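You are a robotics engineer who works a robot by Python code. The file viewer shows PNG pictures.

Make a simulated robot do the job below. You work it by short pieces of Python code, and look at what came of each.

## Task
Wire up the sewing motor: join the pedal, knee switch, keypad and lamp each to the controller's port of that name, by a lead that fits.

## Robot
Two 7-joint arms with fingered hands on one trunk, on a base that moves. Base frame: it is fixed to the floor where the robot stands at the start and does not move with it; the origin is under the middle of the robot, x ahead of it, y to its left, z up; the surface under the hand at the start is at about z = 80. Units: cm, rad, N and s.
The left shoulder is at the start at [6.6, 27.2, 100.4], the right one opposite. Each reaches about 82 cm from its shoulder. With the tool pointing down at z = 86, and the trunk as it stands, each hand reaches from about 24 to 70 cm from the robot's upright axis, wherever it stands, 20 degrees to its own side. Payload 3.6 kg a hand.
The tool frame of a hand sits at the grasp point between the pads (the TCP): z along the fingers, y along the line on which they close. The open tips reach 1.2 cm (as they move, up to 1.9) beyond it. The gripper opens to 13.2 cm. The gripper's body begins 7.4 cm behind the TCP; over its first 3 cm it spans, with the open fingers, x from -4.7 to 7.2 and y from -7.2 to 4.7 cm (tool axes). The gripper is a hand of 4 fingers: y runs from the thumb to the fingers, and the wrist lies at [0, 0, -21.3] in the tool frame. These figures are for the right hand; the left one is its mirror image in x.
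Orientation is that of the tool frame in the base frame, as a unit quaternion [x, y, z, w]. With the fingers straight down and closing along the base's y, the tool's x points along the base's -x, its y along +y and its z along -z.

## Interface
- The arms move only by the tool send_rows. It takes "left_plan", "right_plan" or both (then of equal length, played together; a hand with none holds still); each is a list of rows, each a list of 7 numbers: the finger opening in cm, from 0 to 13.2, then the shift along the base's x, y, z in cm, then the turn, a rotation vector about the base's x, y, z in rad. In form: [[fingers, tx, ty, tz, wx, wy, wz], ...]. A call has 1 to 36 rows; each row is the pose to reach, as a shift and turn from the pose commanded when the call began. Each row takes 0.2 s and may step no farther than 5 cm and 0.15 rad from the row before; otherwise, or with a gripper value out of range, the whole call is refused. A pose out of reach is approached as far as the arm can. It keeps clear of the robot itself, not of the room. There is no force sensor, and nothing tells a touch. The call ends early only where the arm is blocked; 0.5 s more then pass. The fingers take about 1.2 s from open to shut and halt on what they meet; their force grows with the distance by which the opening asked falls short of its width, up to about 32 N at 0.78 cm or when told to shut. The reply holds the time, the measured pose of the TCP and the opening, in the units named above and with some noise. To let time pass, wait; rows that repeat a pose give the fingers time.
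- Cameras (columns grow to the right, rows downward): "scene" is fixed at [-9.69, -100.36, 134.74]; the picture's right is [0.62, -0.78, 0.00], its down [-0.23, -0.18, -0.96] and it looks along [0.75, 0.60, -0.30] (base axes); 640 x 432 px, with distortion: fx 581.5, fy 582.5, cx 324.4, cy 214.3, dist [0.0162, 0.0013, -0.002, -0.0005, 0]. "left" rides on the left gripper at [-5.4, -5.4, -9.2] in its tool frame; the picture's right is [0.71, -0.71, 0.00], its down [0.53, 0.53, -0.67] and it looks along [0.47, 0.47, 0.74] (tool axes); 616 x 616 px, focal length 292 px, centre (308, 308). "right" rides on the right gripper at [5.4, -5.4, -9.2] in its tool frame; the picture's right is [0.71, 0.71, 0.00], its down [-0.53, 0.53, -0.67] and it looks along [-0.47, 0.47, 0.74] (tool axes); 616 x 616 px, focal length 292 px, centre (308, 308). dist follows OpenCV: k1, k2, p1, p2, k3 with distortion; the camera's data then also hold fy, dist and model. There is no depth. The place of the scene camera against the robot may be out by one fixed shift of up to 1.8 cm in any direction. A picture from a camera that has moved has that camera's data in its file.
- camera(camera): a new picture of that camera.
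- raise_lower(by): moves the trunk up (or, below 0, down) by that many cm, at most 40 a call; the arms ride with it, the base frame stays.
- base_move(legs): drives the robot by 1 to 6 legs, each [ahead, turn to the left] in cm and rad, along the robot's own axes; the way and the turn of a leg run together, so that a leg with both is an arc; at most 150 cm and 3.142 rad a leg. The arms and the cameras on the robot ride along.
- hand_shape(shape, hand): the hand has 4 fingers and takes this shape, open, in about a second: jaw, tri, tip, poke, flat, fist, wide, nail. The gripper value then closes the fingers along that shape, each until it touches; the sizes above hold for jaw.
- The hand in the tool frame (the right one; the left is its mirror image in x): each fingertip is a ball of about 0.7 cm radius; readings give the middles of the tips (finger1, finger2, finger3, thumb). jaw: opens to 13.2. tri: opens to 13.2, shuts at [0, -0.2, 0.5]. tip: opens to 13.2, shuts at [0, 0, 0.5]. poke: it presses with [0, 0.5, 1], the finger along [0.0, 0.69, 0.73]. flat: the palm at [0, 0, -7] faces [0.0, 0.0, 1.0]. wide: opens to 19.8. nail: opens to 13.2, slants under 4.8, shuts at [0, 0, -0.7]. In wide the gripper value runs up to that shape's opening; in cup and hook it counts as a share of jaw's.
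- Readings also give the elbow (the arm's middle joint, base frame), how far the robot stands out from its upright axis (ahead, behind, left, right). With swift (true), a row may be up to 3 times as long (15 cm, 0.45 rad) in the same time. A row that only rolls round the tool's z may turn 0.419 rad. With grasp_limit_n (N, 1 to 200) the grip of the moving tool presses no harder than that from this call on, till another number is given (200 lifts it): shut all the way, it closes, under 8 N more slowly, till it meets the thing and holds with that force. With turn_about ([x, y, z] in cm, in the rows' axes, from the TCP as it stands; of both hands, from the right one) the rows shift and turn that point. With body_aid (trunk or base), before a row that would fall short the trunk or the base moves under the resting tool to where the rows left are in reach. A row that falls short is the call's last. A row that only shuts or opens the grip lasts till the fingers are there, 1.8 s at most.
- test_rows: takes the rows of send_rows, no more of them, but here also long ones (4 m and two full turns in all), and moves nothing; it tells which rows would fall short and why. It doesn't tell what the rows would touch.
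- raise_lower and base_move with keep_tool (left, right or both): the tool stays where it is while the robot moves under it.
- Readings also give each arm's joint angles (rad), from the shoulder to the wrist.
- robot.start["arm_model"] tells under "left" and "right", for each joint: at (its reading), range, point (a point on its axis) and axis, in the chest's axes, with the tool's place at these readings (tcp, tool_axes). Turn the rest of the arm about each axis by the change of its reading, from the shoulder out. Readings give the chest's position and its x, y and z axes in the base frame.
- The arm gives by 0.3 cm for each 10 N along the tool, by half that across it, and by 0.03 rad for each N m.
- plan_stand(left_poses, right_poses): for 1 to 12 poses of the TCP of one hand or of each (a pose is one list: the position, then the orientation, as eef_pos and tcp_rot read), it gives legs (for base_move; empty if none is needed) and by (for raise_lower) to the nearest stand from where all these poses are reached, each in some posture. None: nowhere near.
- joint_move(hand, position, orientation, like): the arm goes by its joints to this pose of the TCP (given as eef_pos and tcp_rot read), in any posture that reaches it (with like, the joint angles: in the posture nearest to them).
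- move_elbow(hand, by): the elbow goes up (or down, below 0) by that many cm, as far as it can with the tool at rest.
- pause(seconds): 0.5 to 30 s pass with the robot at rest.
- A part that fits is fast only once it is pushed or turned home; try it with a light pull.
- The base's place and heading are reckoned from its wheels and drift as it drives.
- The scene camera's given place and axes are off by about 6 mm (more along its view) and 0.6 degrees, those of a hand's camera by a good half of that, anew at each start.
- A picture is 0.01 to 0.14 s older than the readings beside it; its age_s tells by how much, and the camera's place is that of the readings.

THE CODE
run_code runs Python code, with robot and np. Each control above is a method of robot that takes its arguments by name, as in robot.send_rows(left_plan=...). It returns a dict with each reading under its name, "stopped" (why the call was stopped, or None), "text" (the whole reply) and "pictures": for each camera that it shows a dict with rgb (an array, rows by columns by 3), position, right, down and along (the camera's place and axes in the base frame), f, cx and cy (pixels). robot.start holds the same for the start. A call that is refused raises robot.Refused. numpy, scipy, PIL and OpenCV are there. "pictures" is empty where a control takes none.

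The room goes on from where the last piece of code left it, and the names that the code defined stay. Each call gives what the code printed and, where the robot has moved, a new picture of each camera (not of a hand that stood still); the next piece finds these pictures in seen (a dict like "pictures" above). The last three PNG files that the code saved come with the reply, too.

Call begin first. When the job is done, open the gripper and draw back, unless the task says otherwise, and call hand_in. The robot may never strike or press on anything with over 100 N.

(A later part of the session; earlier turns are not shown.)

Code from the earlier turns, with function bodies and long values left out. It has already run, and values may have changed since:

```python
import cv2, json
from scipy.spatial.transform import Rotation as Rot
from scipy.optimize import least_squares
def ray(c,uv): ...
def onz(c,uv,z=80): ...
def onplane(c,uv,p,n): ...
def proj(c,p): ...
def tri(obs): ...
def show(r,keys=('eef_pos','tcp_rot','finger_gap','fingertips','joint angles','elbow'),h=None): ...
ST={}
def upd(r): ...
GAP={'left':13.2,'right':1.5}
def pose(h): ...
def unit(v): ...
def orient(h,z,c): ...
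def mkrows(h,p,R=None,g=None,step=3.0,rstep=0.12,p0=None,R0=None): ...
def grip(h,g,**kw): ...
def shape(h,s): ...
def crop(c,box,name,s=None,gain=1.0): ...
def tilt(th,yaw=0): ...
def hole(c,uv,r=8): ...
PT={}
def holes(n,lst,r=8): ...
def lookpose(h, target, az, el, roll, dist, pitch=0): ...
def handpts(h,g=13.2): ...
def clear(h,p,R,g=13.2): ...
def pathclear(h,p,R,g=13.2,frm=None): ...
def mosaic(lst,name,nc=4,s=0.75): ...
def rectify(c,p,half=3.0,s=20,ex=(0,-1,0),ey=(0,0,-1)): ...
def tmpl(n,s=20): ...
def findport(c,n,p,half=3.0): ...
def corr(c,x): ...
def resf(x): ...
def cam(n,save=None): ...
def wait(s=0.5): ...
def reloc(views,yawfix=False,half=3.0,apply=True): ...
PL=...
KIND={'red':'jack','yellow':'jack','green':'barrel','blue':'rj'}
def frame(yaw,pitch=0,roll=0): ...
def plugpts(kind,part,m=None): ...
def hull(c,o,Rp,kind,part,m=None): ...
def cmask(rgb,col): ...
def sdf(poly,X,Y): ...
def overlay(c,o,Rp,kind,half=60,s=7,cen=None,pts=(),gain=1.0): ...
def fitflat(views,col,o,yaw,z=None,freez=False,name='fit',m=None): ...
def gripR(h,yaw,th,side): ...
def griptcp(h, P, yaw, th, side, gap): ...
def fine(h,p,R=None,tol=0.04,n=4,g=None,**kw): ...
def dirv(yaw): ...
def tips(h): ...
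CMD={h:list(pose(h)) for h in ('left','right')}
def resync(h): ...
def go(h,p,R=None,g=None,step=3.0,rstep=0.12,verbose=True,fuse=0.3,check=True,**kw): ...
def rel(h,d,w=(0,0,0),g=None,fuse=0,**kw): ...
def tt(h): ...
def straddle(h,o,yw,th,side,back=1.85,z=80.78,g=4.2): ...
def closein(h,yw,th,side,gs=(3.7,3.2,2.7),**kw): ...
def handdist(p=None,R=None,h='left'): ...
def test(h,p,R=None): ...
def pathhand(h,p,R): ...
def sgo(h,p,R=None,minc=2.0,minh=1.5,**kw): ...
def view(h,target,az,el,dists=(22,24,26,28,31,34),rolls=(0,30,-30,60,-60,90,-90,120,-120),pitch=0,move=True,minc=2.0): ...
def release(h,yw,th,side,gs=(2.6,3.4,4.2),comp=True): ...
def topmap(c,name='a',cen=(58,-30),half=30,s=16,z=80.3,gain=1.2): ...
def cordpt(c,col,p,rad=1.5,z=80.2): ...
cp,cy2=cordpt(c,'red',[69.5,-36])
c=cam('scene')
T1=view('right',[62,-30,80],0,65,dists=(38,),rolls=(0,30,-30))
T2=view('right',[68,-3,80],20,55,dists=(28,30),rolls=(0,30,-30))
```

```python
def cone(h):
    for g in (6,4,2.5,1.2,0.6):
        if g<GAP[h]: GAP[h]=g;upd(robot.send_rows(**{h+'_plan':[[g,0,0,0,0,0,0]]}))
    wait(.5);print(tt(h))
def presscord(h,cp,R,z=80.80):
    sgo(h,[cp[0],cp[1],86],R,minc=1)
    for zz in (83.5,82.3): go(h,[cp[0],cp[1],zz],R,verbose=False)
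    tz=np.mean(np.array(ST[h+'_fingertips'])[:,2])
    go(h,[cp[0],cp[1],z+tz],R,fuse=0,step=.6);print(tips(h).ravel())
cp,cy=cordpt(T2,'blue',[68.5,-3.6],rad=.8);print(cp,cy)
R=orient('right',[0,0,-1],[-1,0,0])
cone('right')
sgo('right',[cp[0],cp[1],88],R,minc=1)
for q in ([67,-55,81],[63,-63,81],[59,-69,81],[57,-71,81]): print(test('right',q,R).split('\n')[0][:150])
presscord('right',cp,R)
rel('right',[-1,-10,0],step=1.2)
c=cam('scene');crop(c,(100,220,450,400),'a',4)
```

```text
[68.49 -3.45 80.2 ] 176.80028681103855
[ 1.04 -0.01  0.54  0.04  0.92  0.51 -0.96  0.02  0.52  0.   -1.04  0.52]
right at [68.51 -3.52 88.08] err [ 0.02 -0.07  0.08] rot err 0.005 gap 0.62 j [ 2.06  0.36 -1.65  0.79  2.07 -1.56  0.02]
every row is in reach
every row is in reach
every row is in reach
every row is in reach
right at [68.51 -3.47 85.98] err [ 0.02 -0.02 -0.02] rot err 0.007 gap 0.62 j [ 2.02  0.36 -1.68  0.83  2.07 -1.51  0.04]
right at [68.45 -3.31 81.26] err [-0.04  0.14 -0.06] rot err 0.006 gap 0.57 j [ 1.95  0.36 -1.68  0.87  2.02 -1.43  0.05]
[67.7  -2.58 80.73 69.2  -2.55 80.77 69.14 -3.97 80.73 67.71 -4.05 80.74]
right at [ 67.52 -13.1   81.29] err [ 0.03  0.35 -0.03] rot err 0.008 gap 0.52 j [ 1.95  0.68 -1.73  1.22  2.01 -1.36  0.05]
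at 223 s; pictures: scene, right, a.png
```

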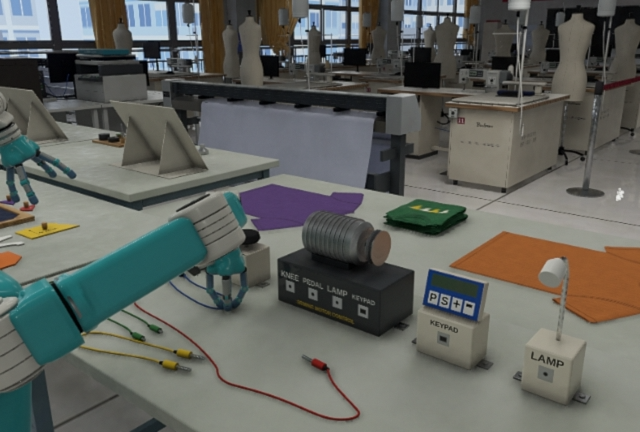

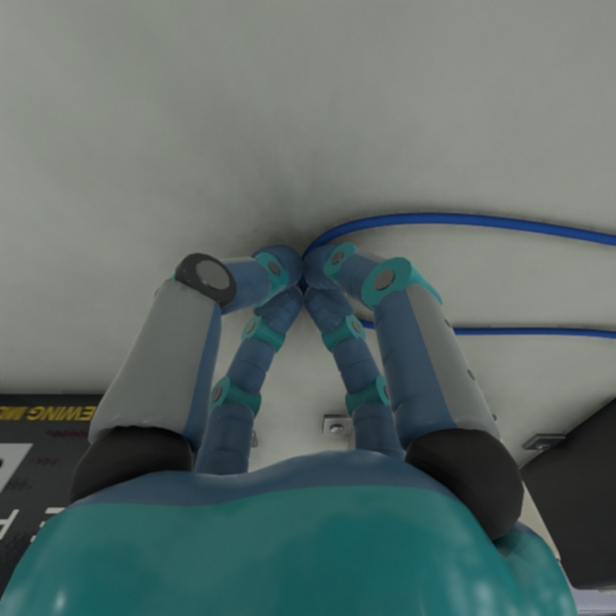

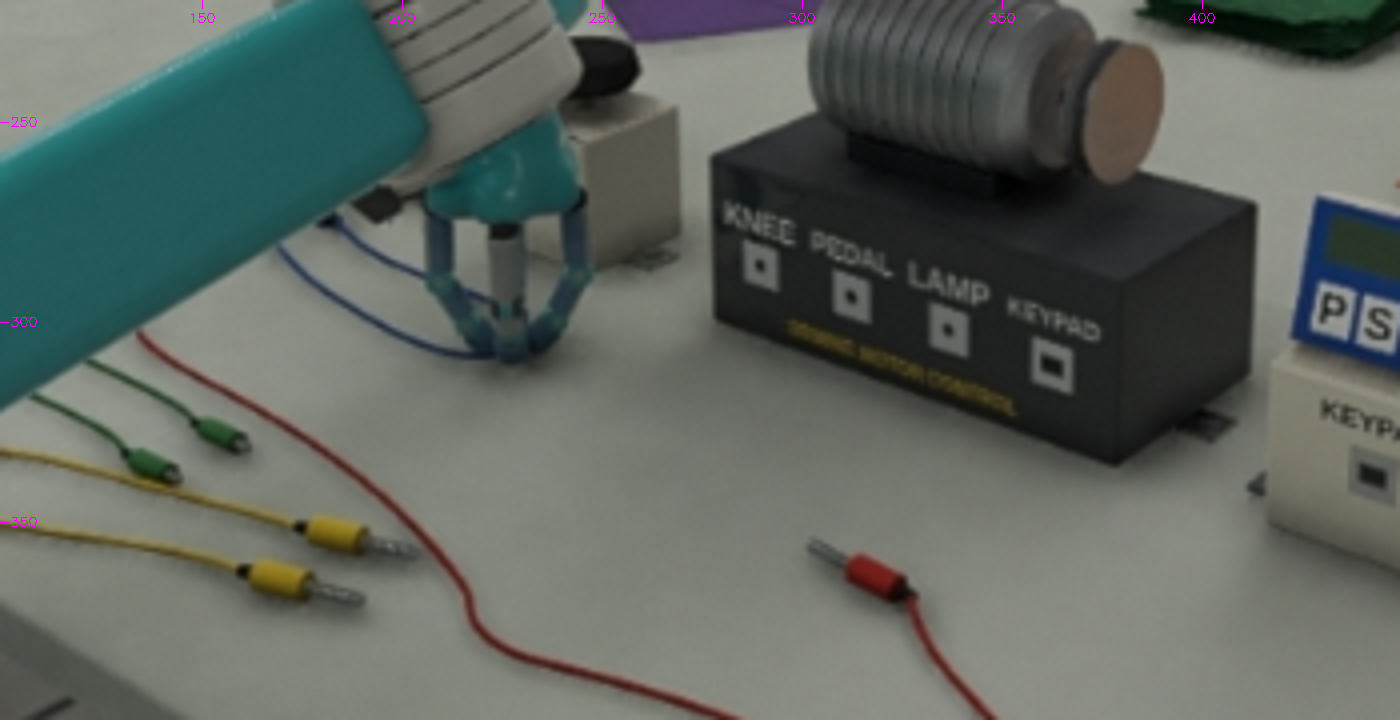

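```python
go('right',[67.5,-35,CMD['right'][0][2]],fuse=0,step=1.5)
go('right',[67.5,-56,CMD['right'][0][2]],fuse=0,step=1.5)
c=cam('scene');crop(c,(200,250,550,430),'a',4)
go('right',[64,-65,CMD['right'][0][2]],fuse=0,step=1.2)
go('right',[60,-71,CMD['right'][0][2]],fuse=0,step=1.2)
c=cam('scene');crop(c,(200,250,550,430),'b',4)
```

```text
right at [ 67.41 -34.89  81.31] err [-0.09  0.11 -0.01] rot err 0.009 gap 0.67 j [ 1.85  1.12 -1.77  1.31  1.96 -1.36 -0.31]
right at [ 67.63 -56.    81.2 ] err [ 0.13  0.   -0.12] rot err 0.008 gap 0.62 j [ 1.68  1.2  -1.75  0.73  2.01 -1.48 -0.96]
right at [ 64.01 -64.83  81.28] err [ 0.01  0.17 -0.04] rot err 0.007 gap 0.56 j [ 1.58  1.16 -1.68  0.34  2.01 -1.57 -1.3 ]
right at [ 61.43 -68.14  81.26] err [ 1.43  2.86 -0.06] rot err 0.004 gap 0.78 j [ 1.53  1.16 -1.66  0.2   2.   -1.6  -1.44]
['right hand out of reach, approached as far as the arm can: row 5 (row 5: the arm is stretched; short by 1.1 cm and 0.0 rad)']
Traceback (most recent call last):
  File "code36", line 6, in <module>
    go('right',[60,-71,CMD['right'][0][2]],fuse=0,step=1.2)
    ~~^^^^^^^^^^^^^^^^^^^^^^^^^^^^^^^^^^^^^^^^^^^^^^^^^^^^^
  File "code24", line 18, in go
    resync(h);print(msg);raise RuntimeError('move fell short '+str(r['stopped']))
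                         ^^^^^^^^^^^^^^^^^^^^^^^^^^^^^^^^^^^^^^^^^^^^^^^^^^^^^^^^
RuntimeError: move fell short None
at 233 s; pictures: scene, right, a.png
```

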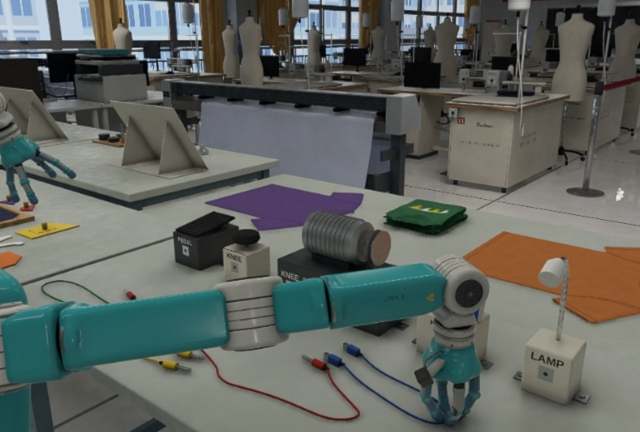

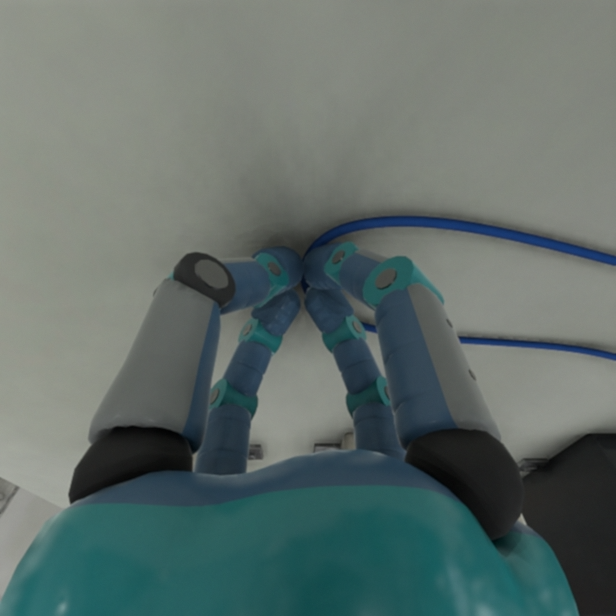

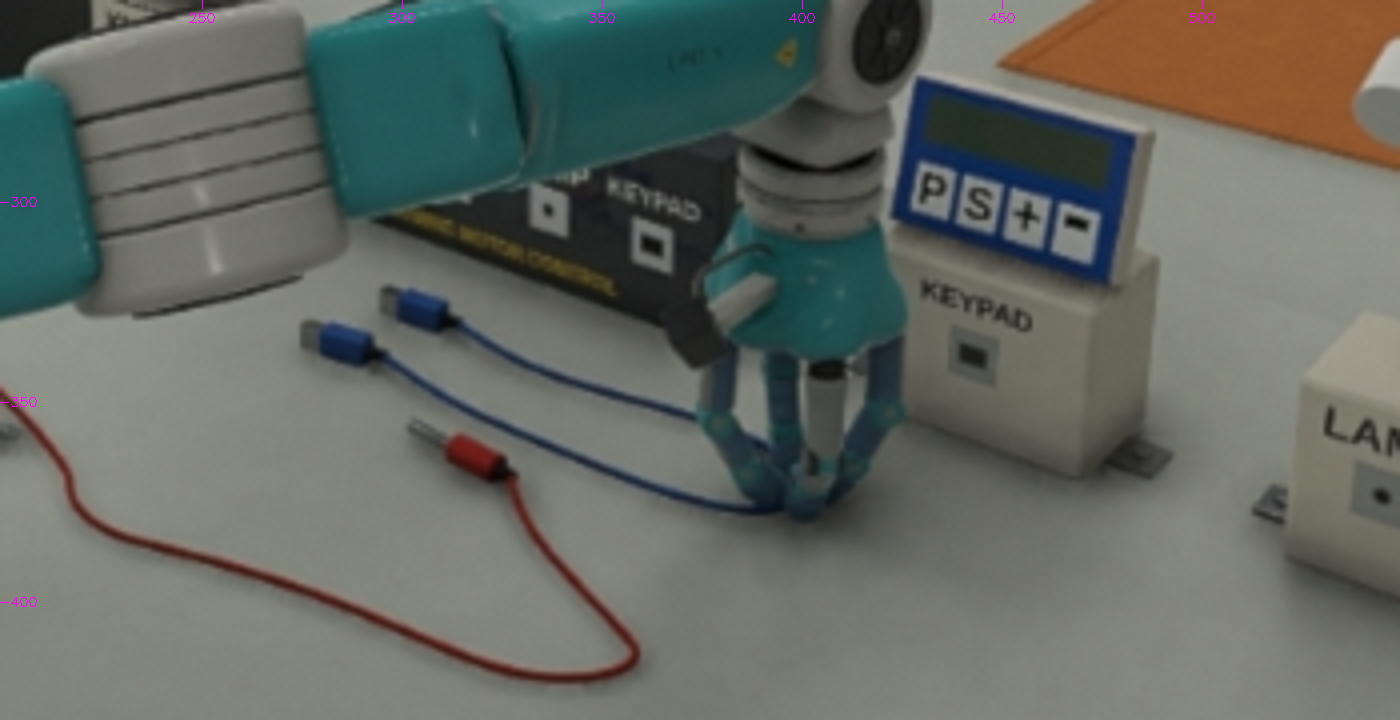

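```python
rel('right',[-.2,.3,1.2],step=.5);rel('right',[-5,8,9])
grip('right',13.2)
T3=view('right',[63,-50,80],-10,60,dists=(30,34),rolls=(0,30,-30))
topmap(T3,'a',cen=(62,-52),half=22,s=20);
T4=view('right',[47,-22,80],-40,55,dists=(22,24,28),rolls=(0,30,-30))
oY1,yY1=fitflat([T4],'yellow',[44.9,-24],-75,name='b')
oY2,yY2=fitflat([T4],'yellow',[49,-23],-75,name='c')
for side in 'RLT':
    p,R=griptcp('right',oY1+[0,0,2],yY1,42,side,4.2);print(side,test('right',p,R).split('\n')[0][:250])
```

```text
right at [ 61.27 -67.94  82.14] err [ 0.04 -0.1  -0.32] rot err 0.003 gap 0.56 j [ 1.57  1.24 -1.65  0.36  1.98 -1.59 -1.35]
right at [ 56.4  -59.89  91.41] err [ 0.17 -0.05 -0.05] rot err 0.003 gap 0.56 j [ 1.9   1.65 -1.68  1.21  1.88 -1.67 -0.86]
right gap 13.18 tips [[7.34, -0.04, 0.42], [-0.01, 7.28, 0.44], [-7.3, 0.01, 0.52], [0.01, -7.27, 0.43]] None
view 30 0 [ 53.75 -48.37  95.42]
view 22 0 [ 42.32 -18.07  87.99]
yellow front centre [ 45.15 -24.48  80.65] yaw -74.3
yellow front centre [ 49.14 -23.36  80.65] yaw -73.7
R every row is in reach
L right hand would fall short: row 6, 7, 8 (row 6: joint 1, 3, 7 at its end (1 is at the shoulder); short by 0.2 cm and 0.052 rad; another posture of the arm reaches the last pose; with body_aid the robot looks for a place from which the rows are in re
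T every row is in reach
at 243 s; pictures: scene, right, a.png, b.png, c.png
```

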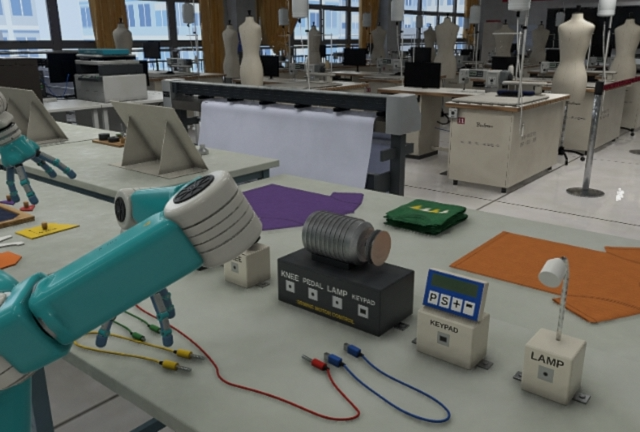

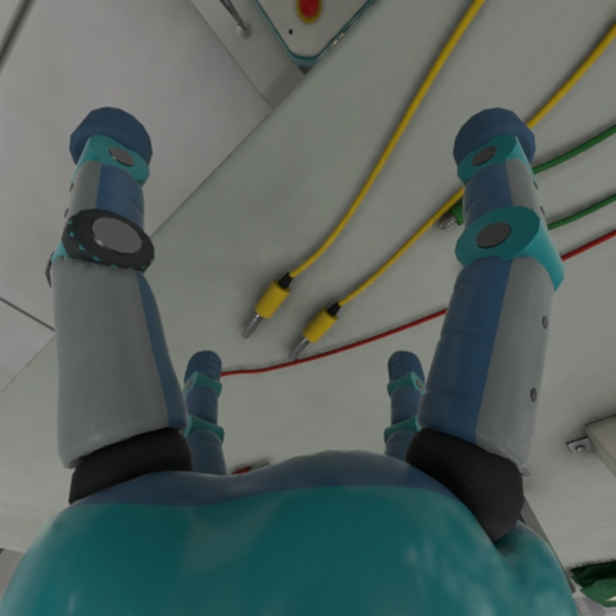

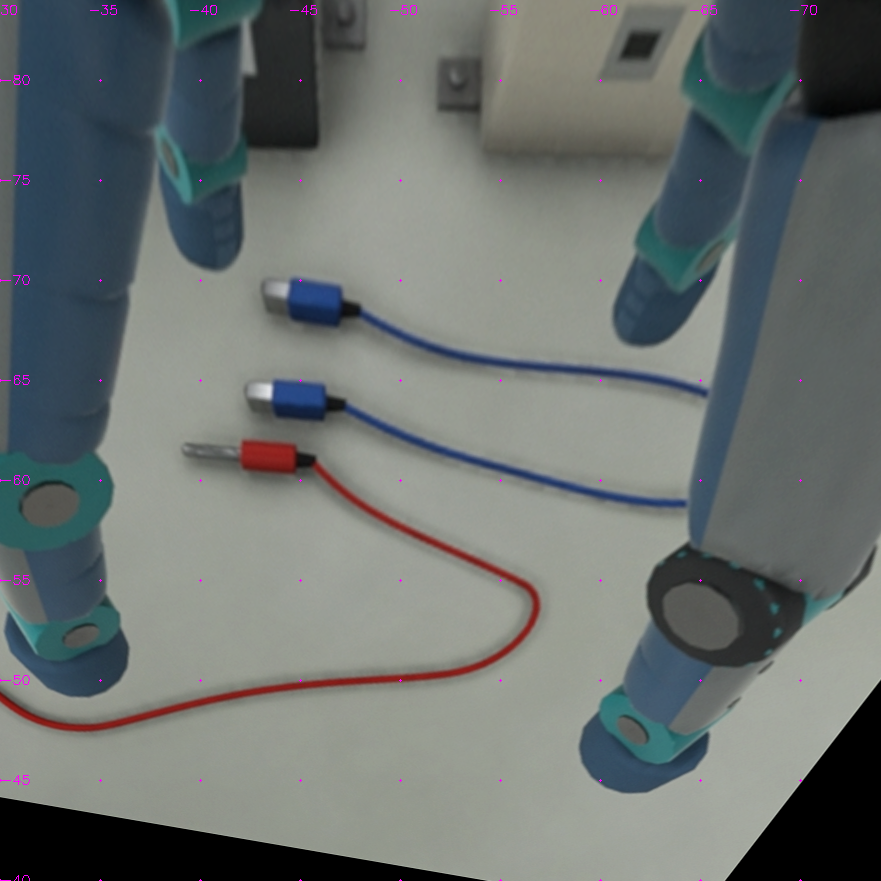

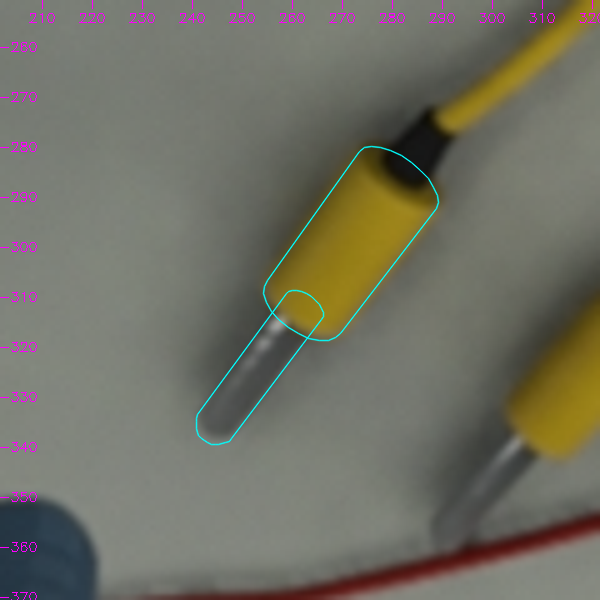

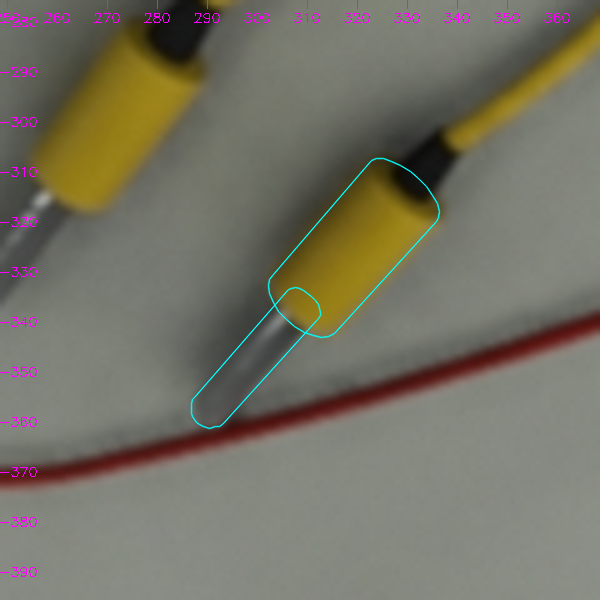

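```python
def pinch(h,yw,th,side,gc=1.7,lim=15,extra=0.08):
    _,zv,fv,lv=gripR(h,yw,th,side)
    for g in (3.7,3.2):
        if g<GAP[h]-.29: rel(h,-fv*(GAP[h]-g)/2/np.sqrt(2),g=g,verbose=False,grasp_limit_n=lim);wait(.5)
    rel(h,-fv*(GAP[h]-gc)/2/np.sqrt(2)-[0,0,extra],verbose=False);print('pre',tt(h),tips(h)[:,2])
    GAP[h]=0;upd(robot.send_rows(**{h+'_plan':[[0,0,0,0,0,0,0]]},grasp_limit_n=lim));wait(1)
    print('shut',tt(h),tips(h)[:,2],ST[h+'_finger_gap'])
grip('right',6);grip('right',4.2)
p,R=griptcp('right',oY2-dirv(yY2)*2+[0,0,6],yY2,42,'R',4.2)
if sgo('right',p,R,minc=1):
    straddle('right',oY2,yY2,42,'R',back=2.05)
    Cs=[cam('right')]
    mosaic([overlay(Cs[0],oY2,frame(np.radians(yY2)),'jack',half=90,s=5)],'a',1,1)
```

```text
right gap 5.75 tips [[3.38, 0.0, 0.54], [0.0, 3.39, 0.47], [-3.33, -0.01, 0.47], [0.05, -3.64, 0.53]] None
right gap 4.0 tips [[2.73, 0.04, 0.49], [0.04, 2.78, 0.46], [-2.57, 0.02, 0.54], [0.03, -2.7, 0.49]] None
right at [ 48.9  -22.53  88.29] err [ 0.01 -0.03 -0.03] rot err 0.006 gap 4.08 j [ 2.28  0.82 -1.82  2.14  1.81 -1.77  0.51]
right at [ 48.86 -22.51  82.52] err [-0.02 -0.05  0.07] rot err 0.009 gap 4.08 j [ 2.18  0.74 -1.89  2.15  1.72 -1.69  0.62]
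[ 46.72 -21.99  80.78  50.5  -20.9   80.84  51.31 -23.72  83.42  47.56 -24.79  83.4 ]
at 252 s; pictures: scene, right, a.png
```

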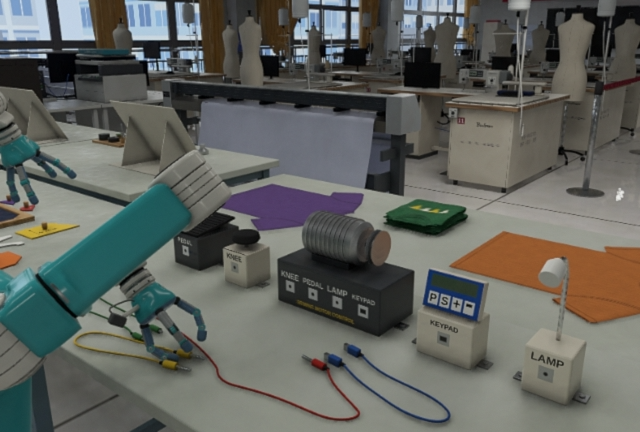

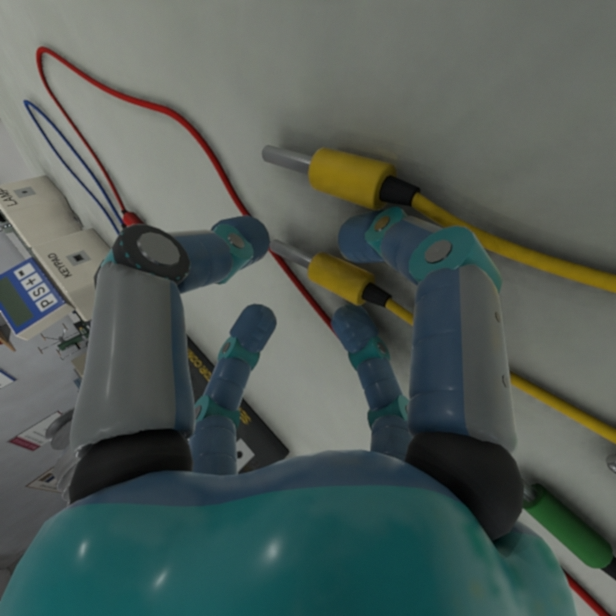

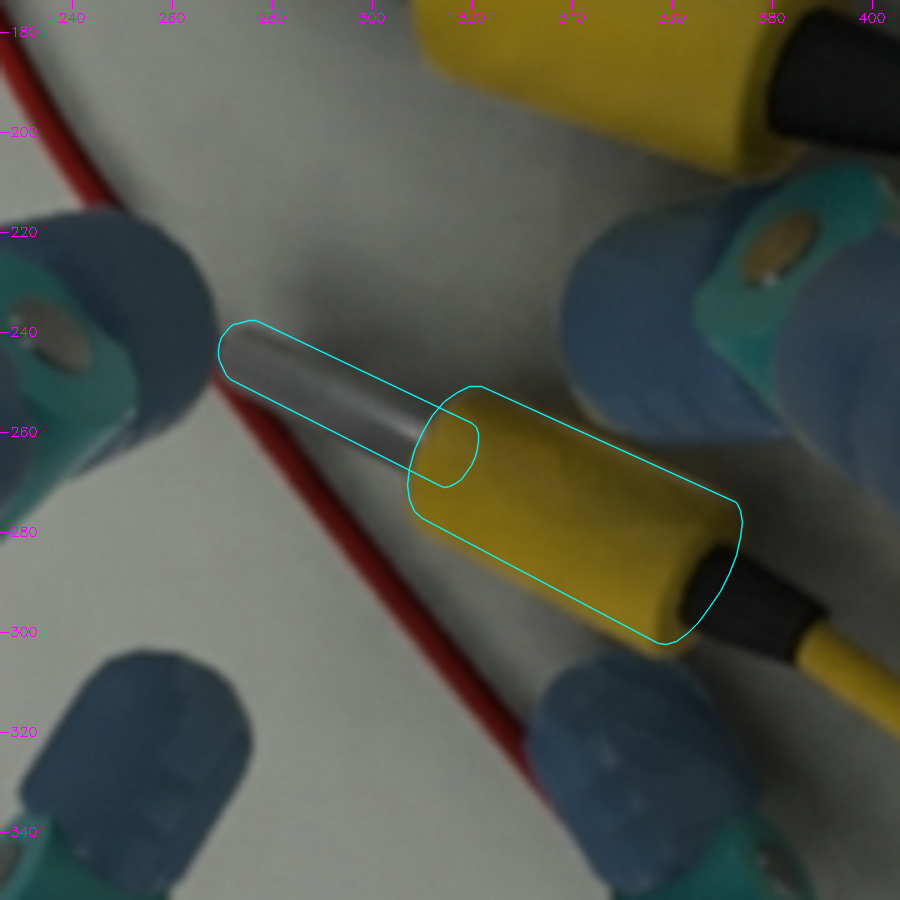

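```python
pinch('right',yY2,42,'R')
Cs=[cam('right')]
rel('right',[0,0,3],step=.8);print(tt('right'));Cs.append(cam('right'))
mosaic([crop(c,(220,190,430,360),None,4) for c in Cs],'a',2,1)
```

```text
pre [ 1.99 -0.01  0.44  0.    2.02  0.46 -2.3  -0.04  0.49 -0.03 -2.3   0.47] [80.66 80.63 82.69 82.68]
shut [ 1.45  0.    0.5   0.02  1.49  0.4  -0.68  0.07  0.55  0.02 -0.41  0.41] [80.81 80.85 81.76 81.75] 0.69
right at [ 48.74 -21.81  84.78] err [ 0.05  0.02 -0.  ] rot err 0.006 gap 0.65 j [ 2.22  0.75 -1.85  2.14  1.77 -1.73  0.59]
[ 1.45  0.    0.5   0.02  1.49  0.4  -0.64  0.01  0.53  0.02 -0.41  0.41]
at 259 s; pictures: scene, right, a.png
```

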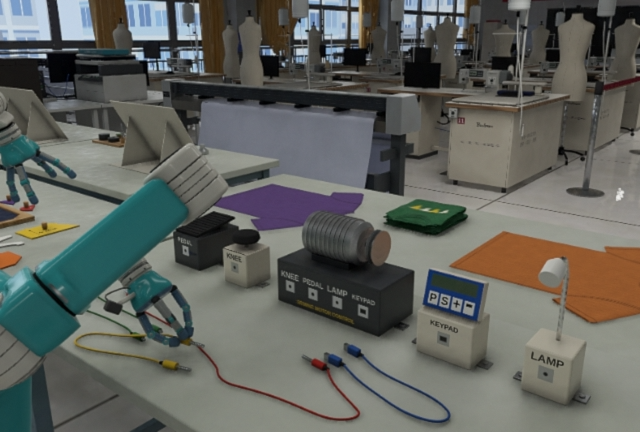

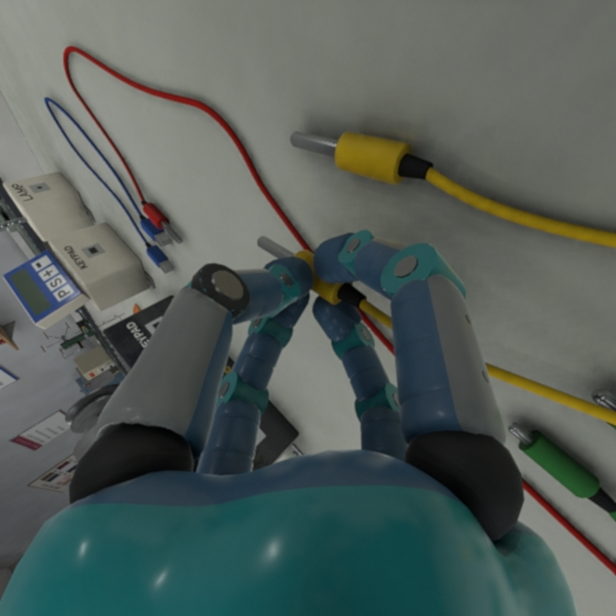

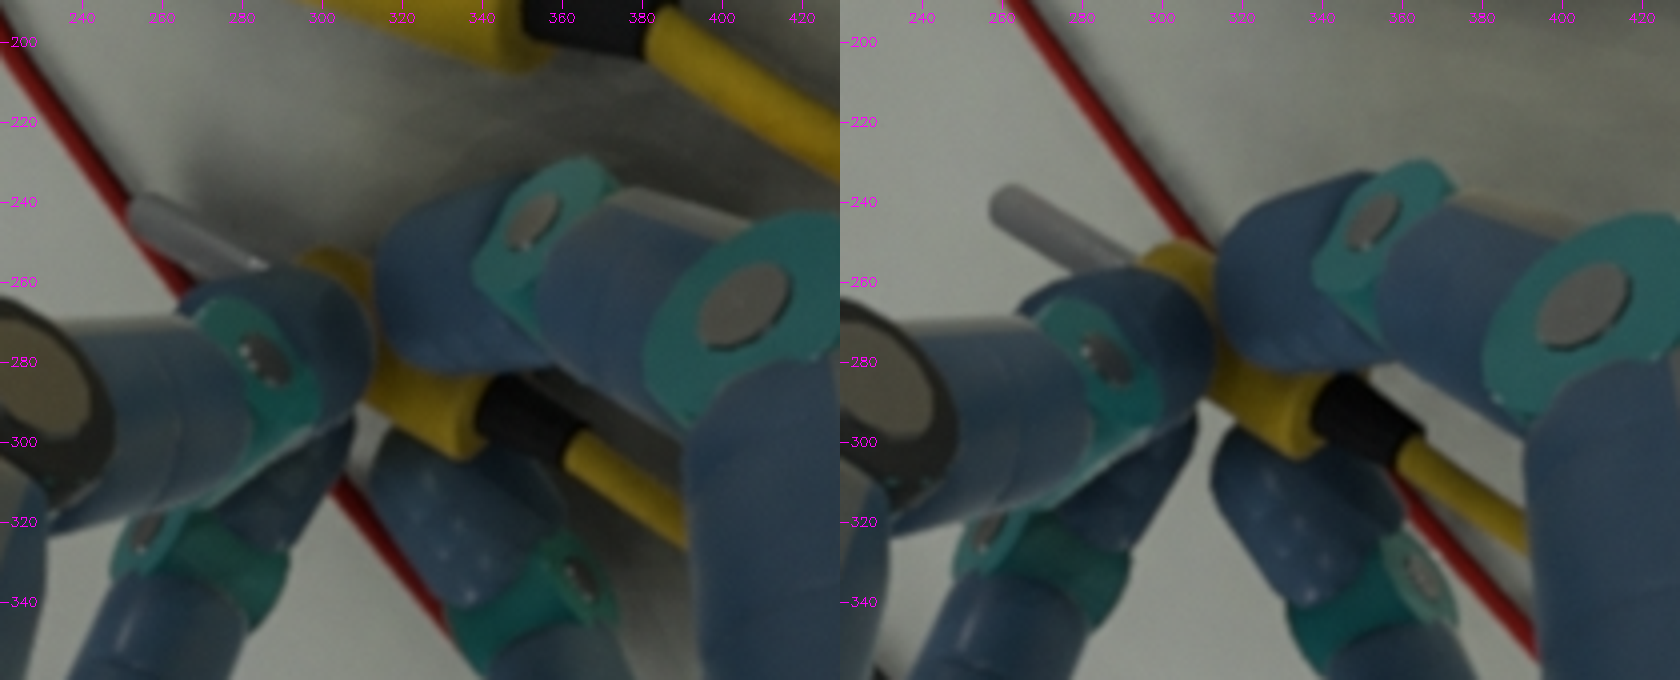

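```python
rel('right',[2,0,10],step=2)
p,R=griptcp('right',[60,-10,94],-25,42,'R',1.6);sgo('right',p,R,step=2,rstep=.08)
p,R=griptcp('right',[67.5,PT['dKNEE'][1],85.2],-1,42,'R',1.6);sgo('right',p,R,step=2,rstep=.08)
print(tt('right'))
K1=cam('right')
E1=view('left',[72,PT['dKNEE'][1],85],-60,10)
if E1: crop(E1,(228,228,388,388),'a',6)
crop(K1,(190,160,400,330),'b',4)
```

```text
right at [ 50.74 -22.04  94.69] err [ 0.05 -0.21 -0.09] rot err 0.006 gap 0.65 j [ 2.47  0.83 -1.89  2.01  1.93 -1.78  0.31]
right at [ 60.38 -10.18  94.95] err [-0.01  0.   -0.11] rot err 0.008 gap 0.64 j [ 2.39  0.73 -1.77  1.89  1.52 -1.46 -0.34]
right at [67.95 -5.33 86.23] err [ 0.02  0.15 -0.03] rot err 0.005 gap 0.64 j [ 2.16  0.65 -1.83  1.75  1.23 -1.09 -0.63]
[ 1.45  0.    0.5   0.02  1.49  0.4  -0.64  0.01  0.53  0.02 -0.41  0.41]
view 28 0 [64.06  8.28 87.37]
at 268 s; pictures: scene, right, left, a.png, b.png
```

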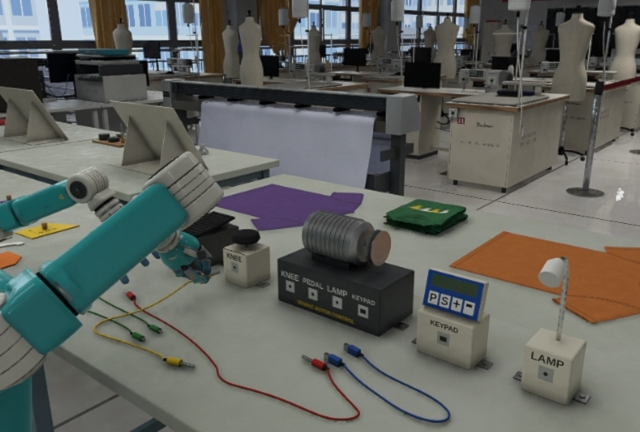

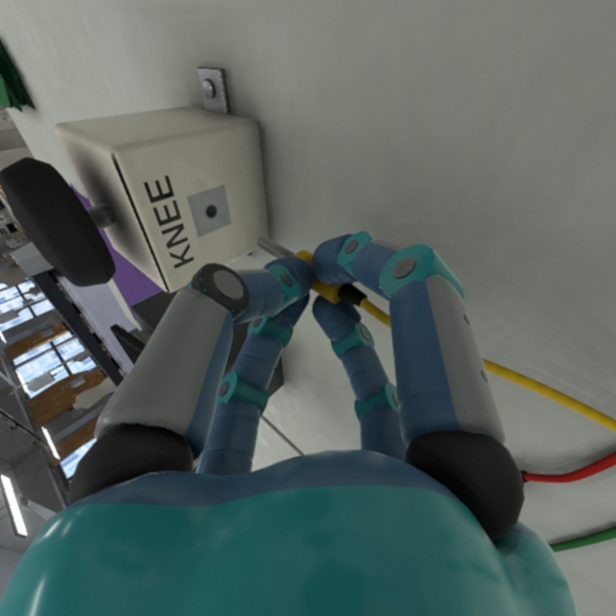

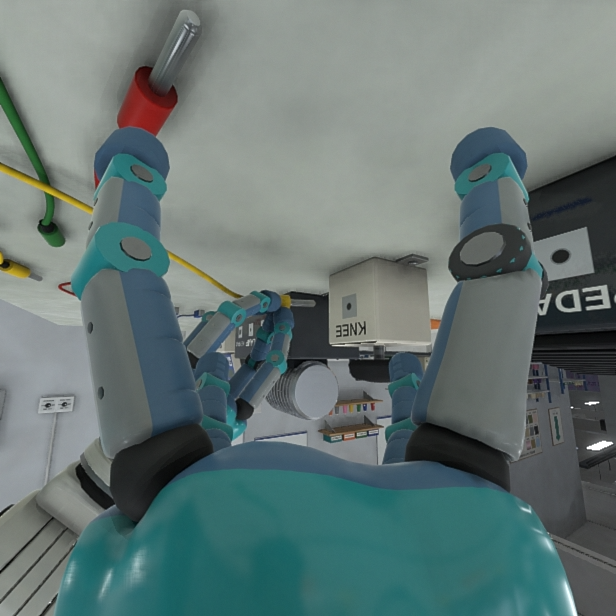

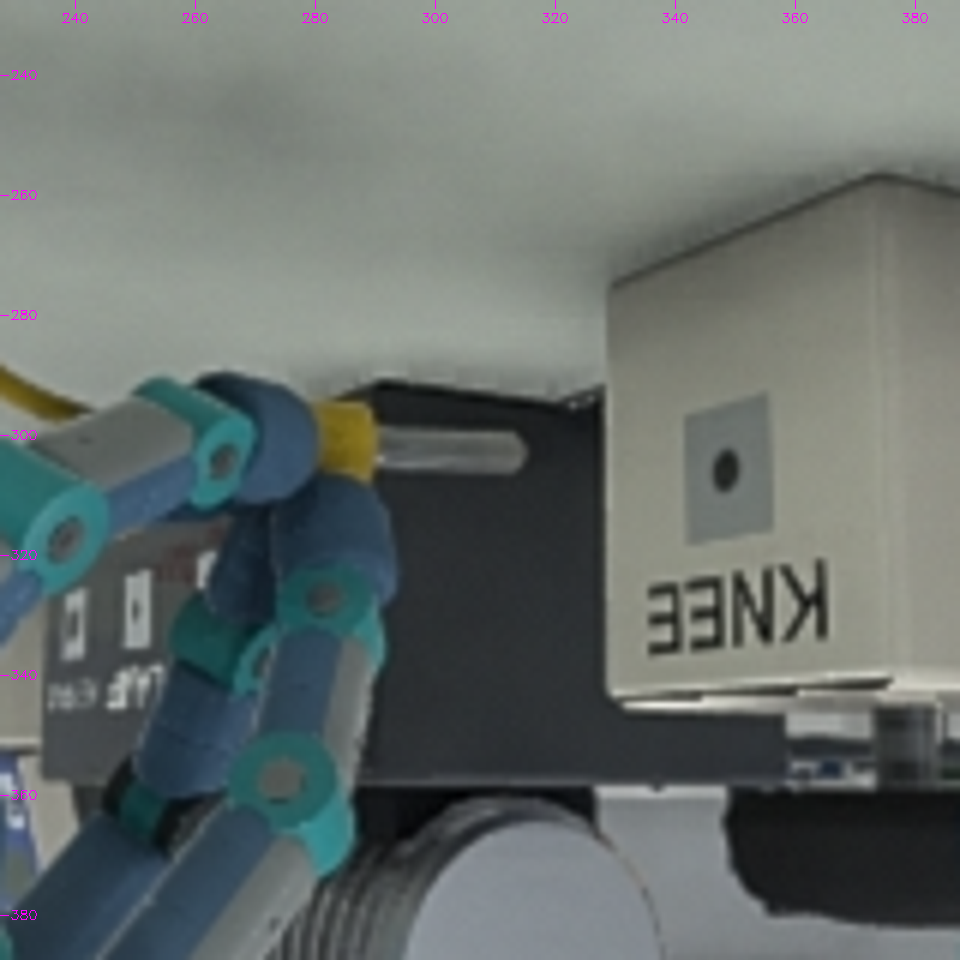

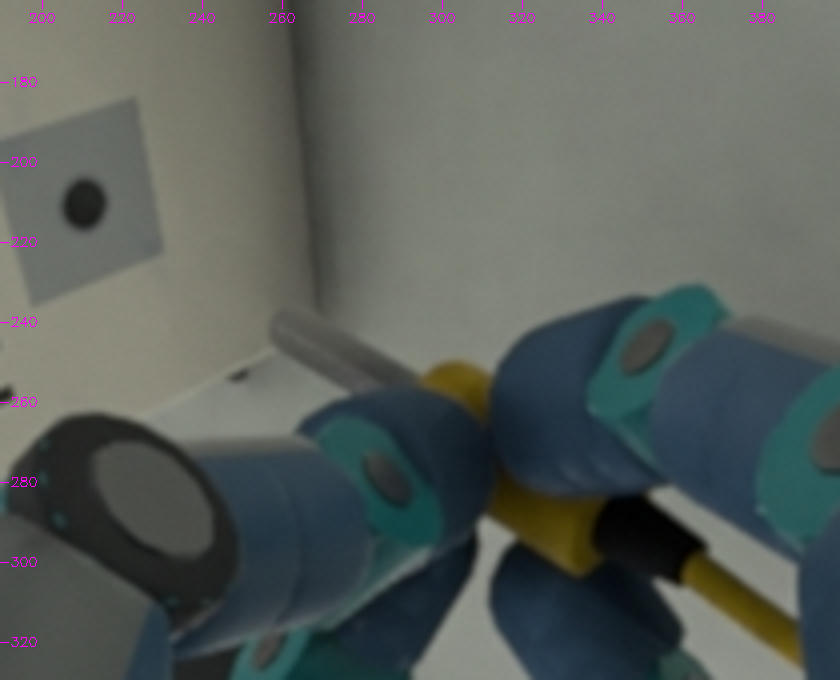

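```python
from scipy.ndimage import map_coordinates
def anchor(c,n):
    uv,sc=findport(c,n,PT[n],2.2)
    if sc<0.85: print('no anchor',c.get('name'),sc);return c
    o,d=ray(c,uv);q=PT[n]-o;sh=q-d*np.dot(q,d)
    c=dict(c);c['position']=c['position']+sh
    if np.linalg.norm(sh)>0.25: print('anchor shift',c.get('name'),sh)
    return c
def fingermask(rgb):
    f=cv2.GaussianBlur(rgb.astype(np.float32),(0,0),.6)+3;r,g,b=f[...,0],f[...,1],f[...,2];s=r+g+b
    bl=((b-r)/s>0.085)&((b-g)/s<0.17)
    return bl|(((g-r)/s>0.12)&((b-r)/s>0.1))
def contour(c,o,Rp,kind,step=1.2):
    out=[]
    Hs={p:hull(c,o,Rp,kind,p) for p in ('body','pin')}
    for part,H in Hs.items():
        oth=Hs['pin' if part=='body' else 'body'];cen=H.mean(0)
        for p,q in zip(H,np.roll(H,-1,0)):
            e=q-p;l=np.hypot(*e)
            if l<1e-3: continue
            n=np.array([e[1],-e[0]])/l
            if np.dot(n,cen-p)>0: n=-n
            k=max(1,int(round(l/step)))
            for t in (np.arange(k)+.5)/k:
                x=p+e*t
                if sdf(oth,np.array([x[0]]),np.array([x[1]]))[0]>1.0: out.append((part,x,n,min(1,l/k/step)))
    return out
def fitplug(views,col,o,Rp,prior=(3,.3,.05),rng=(3,2,1.5,1.5),name='fit',half=50,s=8,port=None,skip=None):
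    kind=KIND[col];o=np.array(o,float);o0=o.copy();R0=Rp
    G=[(cv2.GaussianBlur(c['rgb'].astype(np.float32),(0,0),.6),fingermask(c['rgb']).astype(np.float32),cmask(c['rgb'],col)) for c in views]
    for rg in rng:
        E=[]
        for iv,(c,(I,FM,CM)) in enumerate(zip(views,G)):
            ts=np.arange(-rg-.5,rg+.51,.25);e={'body':[],'pin':[]}
            for part,x,n,wt in contour(c,o,Rp,kind):
                if skip and skip(iv,x): continue
                pts=x+ts[:,None]*n
                prof=np.stack([map_coordinates(I[...,k],[pts[:,1],pts[:,0]],order=1) for k in range(3)],1)
                gr=np.linalg.norm(prof[4:]-prof[:-4],axis=1);tc=ts[2:-2];gw=gr*np.exp(-(tc/(rg*1.3))**2/2)
                i=gw.argmax()
                lo,hi=max(0,i-3),min(len(gr),i+4);i=lo+gr[lo:hi].argmax()
                if i in(0,len(gr)-1) or gr[i]<7: continue
                d=.5*(gr[i-1]-gr[i+1])/min(-1e-6,gr[i-1]-2*gr[i]+gr[i+1]);y=x+n*(tc[i]+np.clip(d,-1,1)*.25)
                ins=y-n*1.8;outs=y+n*1.8
                if part=='body':
                    if map_coordinates(CM,[[ins[1]],[ins[0]]],order=1)[0]<.45 or map_coordinates(CM,[[outs[1]],[outs[0]]],order=1)[0]>.4: continue
                    if map_coordinates(FM,[[outs[1]],[outs[0]]],order=1)[0]>.4: continue
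                else:
                    if map_coordinates(FM,[[ins[1],outs[1]],[ins[0],outs[0]]],order=1).max()>.4: continue
                e[part].append((y[0],y[1],np.sqrt(wt)*min(1,gr[i]/20)))
            E.append({k:np.array(v) for k,v in e.items()})
        def rf(v):
            oo=o+v[:3];RR=Rp*Rot.from_rotvec(v[3:6]);r=[]
            for c,e in zip(views,E):
                for part,a in e.items():
                    if len(a): r.append(sdf(hull(c,oo,RR,kind,part).astype(float),a[:,0],a[:,1])*a[:,2])
            w=(R0.inv()*RR).as_rotvec()
            return np.concatenate(r+[(oo-o0)/prior[0],w[1:]/prior[1],w[:1]/prior[2]*(1 if kind=='rj' else 50)])
        so=least_squares(rf,np.zeros(6),loss='soft_l1',f_scale=.4,jac=lambda v:np.array([(rf(v+e*.004)-rf(v-e*.004))/.008 for e in np.eye(6)]).T,max_nfev=20)
        o=o+so.x[:3];Rp=Rp*Rot.from_rotvec(so.x[3:6])
    a=Rp.apply([1,0,0]);tip=o+a*PL[kind]['pl'];eu=Rp.as_euler('ZYX',degrees=True)
    print('plug front',o,'tip',tip,'yaw %.1f pitch %.1f roll %.1f'%(eu[0],-eu[1],eu[2]),'rms %.2f'%so.fun[:-6].std(),[{k:len(v) for k,v in e.items()} for e in E])
    if port: print('tip - port',tip-PT[port])
    if name:
        ims=[]
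        for c,e in zip(views,E):
            cen=proj(c,o+a*PL[kind]['pl']*.5);im=overlay(c,o,Rp,kind,half=half,s=s,cen=cen,pts=[PT[port]] if port else [],gain=1.3)
            x0,y0=int(cen[0]-half),int(cen[1]-half)
            for v in e.values():
                for q in v: cv2.circle(im,(int((q[0]-x0+.5)*s),int((q[1]-y0+.5)*s)),2,(255,0,0),-1)
            ims.append(im)
        mosaic(ims,name,3,1)
    return o,Rp
K1a=anchor(K1,'dKNEE');E1a=anchor(E1,'dKNEE')
tp,res=tri([(K1a,(258.5,239)),(E1a,(315.5,303))]);print(tp,res)
Rp=frame(np.radians(-1),np.radians(-3));o=tp-Rp.apply([3,0,0])
o,Rp=fitplug([K1a,E1a],'yellow',o,Rp,port='dKNEE',half=65,s=7)
print(PT)
```

```text
[72.67 -5.2  84.66] [array([-0.4 ,  0.11]), array([-0.12, -0.18])]
plug front [69.59 -5.14 84.9 ] tip [72.58 -5.21 84.67] yaw -1.4 pitch -4.3 roll -0.0 rms 0.43 [{'body': 33, 'pin': 52}, {'body': 11, 'pin': 50}]
tip - port [-4.38  0.26  0.15]
{'cKEY': array([ 76.34, -42.22,  84.5 ]), 'cLAMP': array([ 76.42, -35.82,  84.52]), 'cPED': array([ 76.54, -29.43,  84.52]), 'cKNEE': array([ 76.71, -23.01,  84.5 ]), 'dPED': array([77.2 , 12.47, 84.63]), 'dKNEE': array([76.96, -5.47, 84.52]), 'dKEY': array([ 75.9 , -59.6 ,  84.52]), 'dLAMP': array([ 75.81, -77.59,  84.4 ])}
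at 268 s; pictures: fit.png
```

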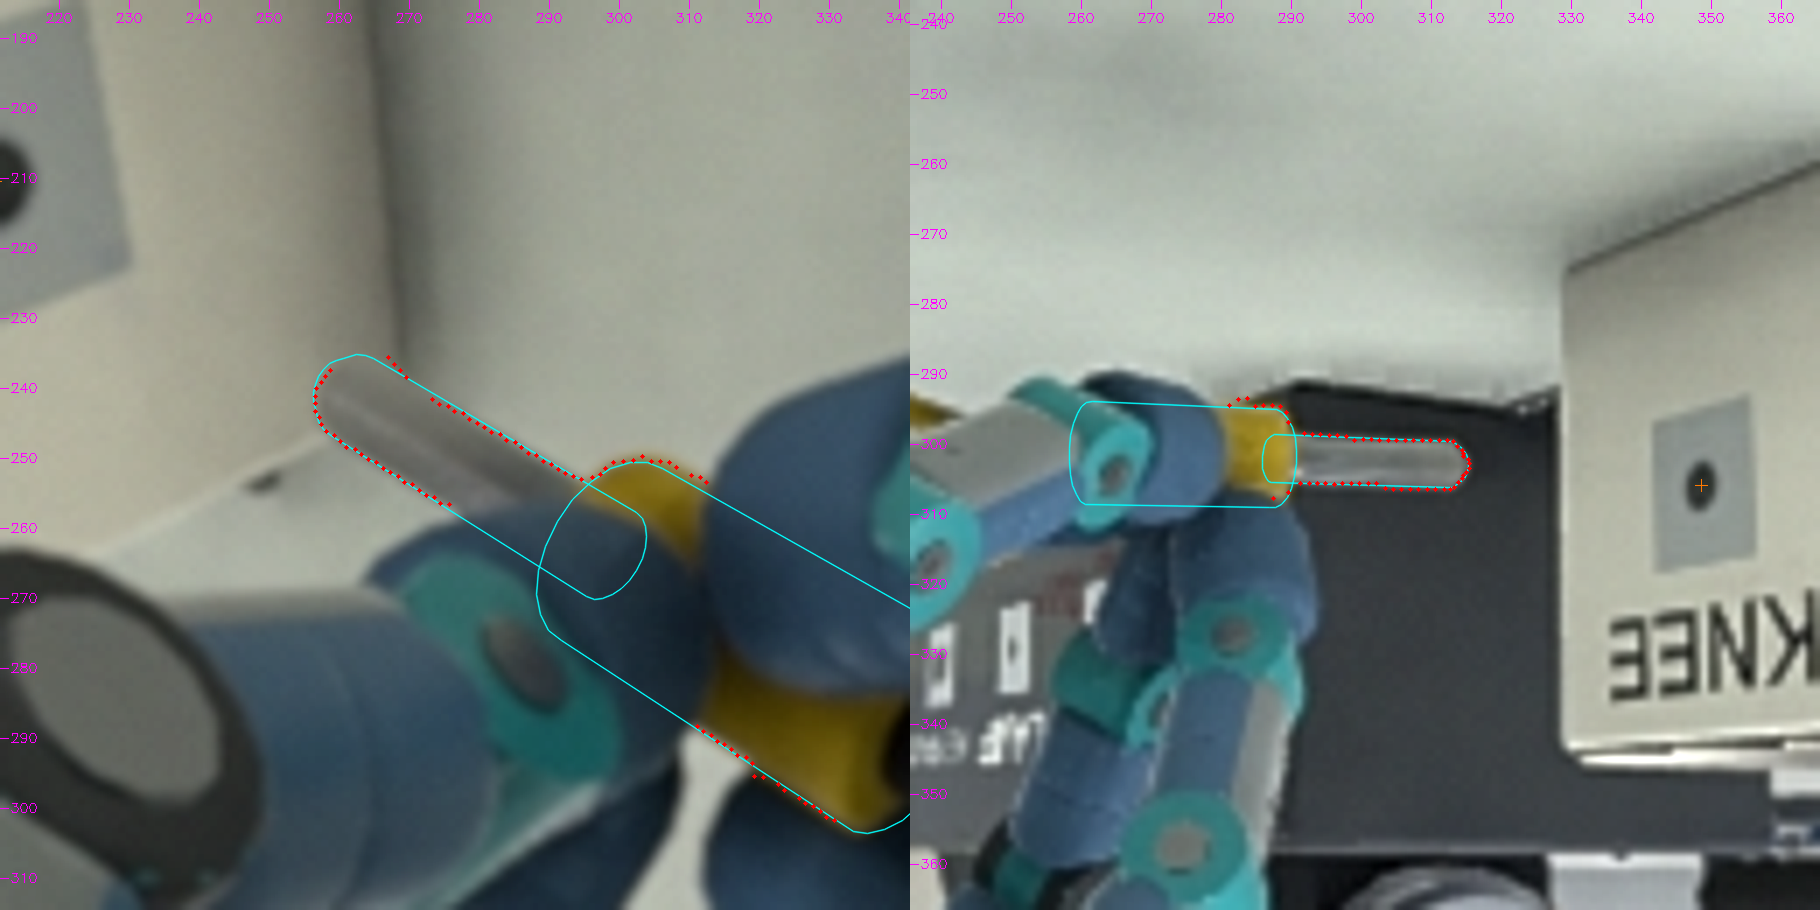

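```python
def portyaw():
    d=PT['dPED']-PT['cKEY'];return np.arctan2(-d[0],d[1])
def align(h,kind,o,Rp,port,stand,rot=True,off=(0,0),step=1.0,pitch=0):
    Rt=frame(portyaw(),np.radians(pitch));ax=frame(portyaw()).apply([1,0,0])
    a=Rp.apply([1,0,0]);pl=PL[kind]['pl']
    if not rot: dR=Rot.identity()
    elif kind=='rj': dR=Rt*Rp.inv()
    else:
        b=Rt.apply([1,0,0]);w=np.cross(a,b);dR=Rot.from_rotvec(w/max(1e-9,np.linalg.norm(w))*np.arccos(np.clip(a@b,-1,1)))
    tip=o+a*pl;tgt=PT[port]-ax*stand+[0,off[0],off[1]]
    p=tgt+dR.apply(CMD[h][0]-tip)
    go(h,p,dR*CMD[h][1],fuse=0,step=step,rstep=.05)
    Rn=dR*Rp
    return tgt-Rn.apply([pl,0,0]),Rn
def measure(col,o,Rp,port,cams=('right','left'),**kw):
    vs=[anchor(cam(n),port) for n in cams]
    o,Rp=fitplug(vs,col,o,Rp,port=port,**kw)
    ax=frame(portyaw());print('in port frame: tip',ax.inv().apply(o+Rp.apply([PL[KIND[col]]['pl'],0,0])-PT[port]),'front',ax.inv().apply(o-PT[port]))
    return o,Rp,vs
print(np.degrees(portyaw()))
o,Rp=align('right','jack',o,Rp,'dKNEE',0.9)
wait(.5)
o,Rp,vs=measure('yellow',o,Rp,'dKNEE',half=65,s=7)
```

```text
-0.9057565892650213
right at [71.3  -5.71 85.92] err [-0.01  0.01  0.17] rot err 0.008 gap 0.64 j [ 2.12  0.63 -1.85  1.67  1.13 -1.05 -0.63]
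plug front [72.97 -5.56 84.49] tip [75.97 -5.58 84.46] yaw -0.5 pitch -0.6 roll -0.0 rms 0.33 [{'body': 34, 'pin': 56}, {'body': 4, 'pin': 46}]
tip - port [-0.99 -0.11 -0.06]
in port frame: tip [-0.98 -0.13 -0.06] front [-3.98 -0.15 -0.03]
at 269 s; pictures: scene, right, fit.png
```

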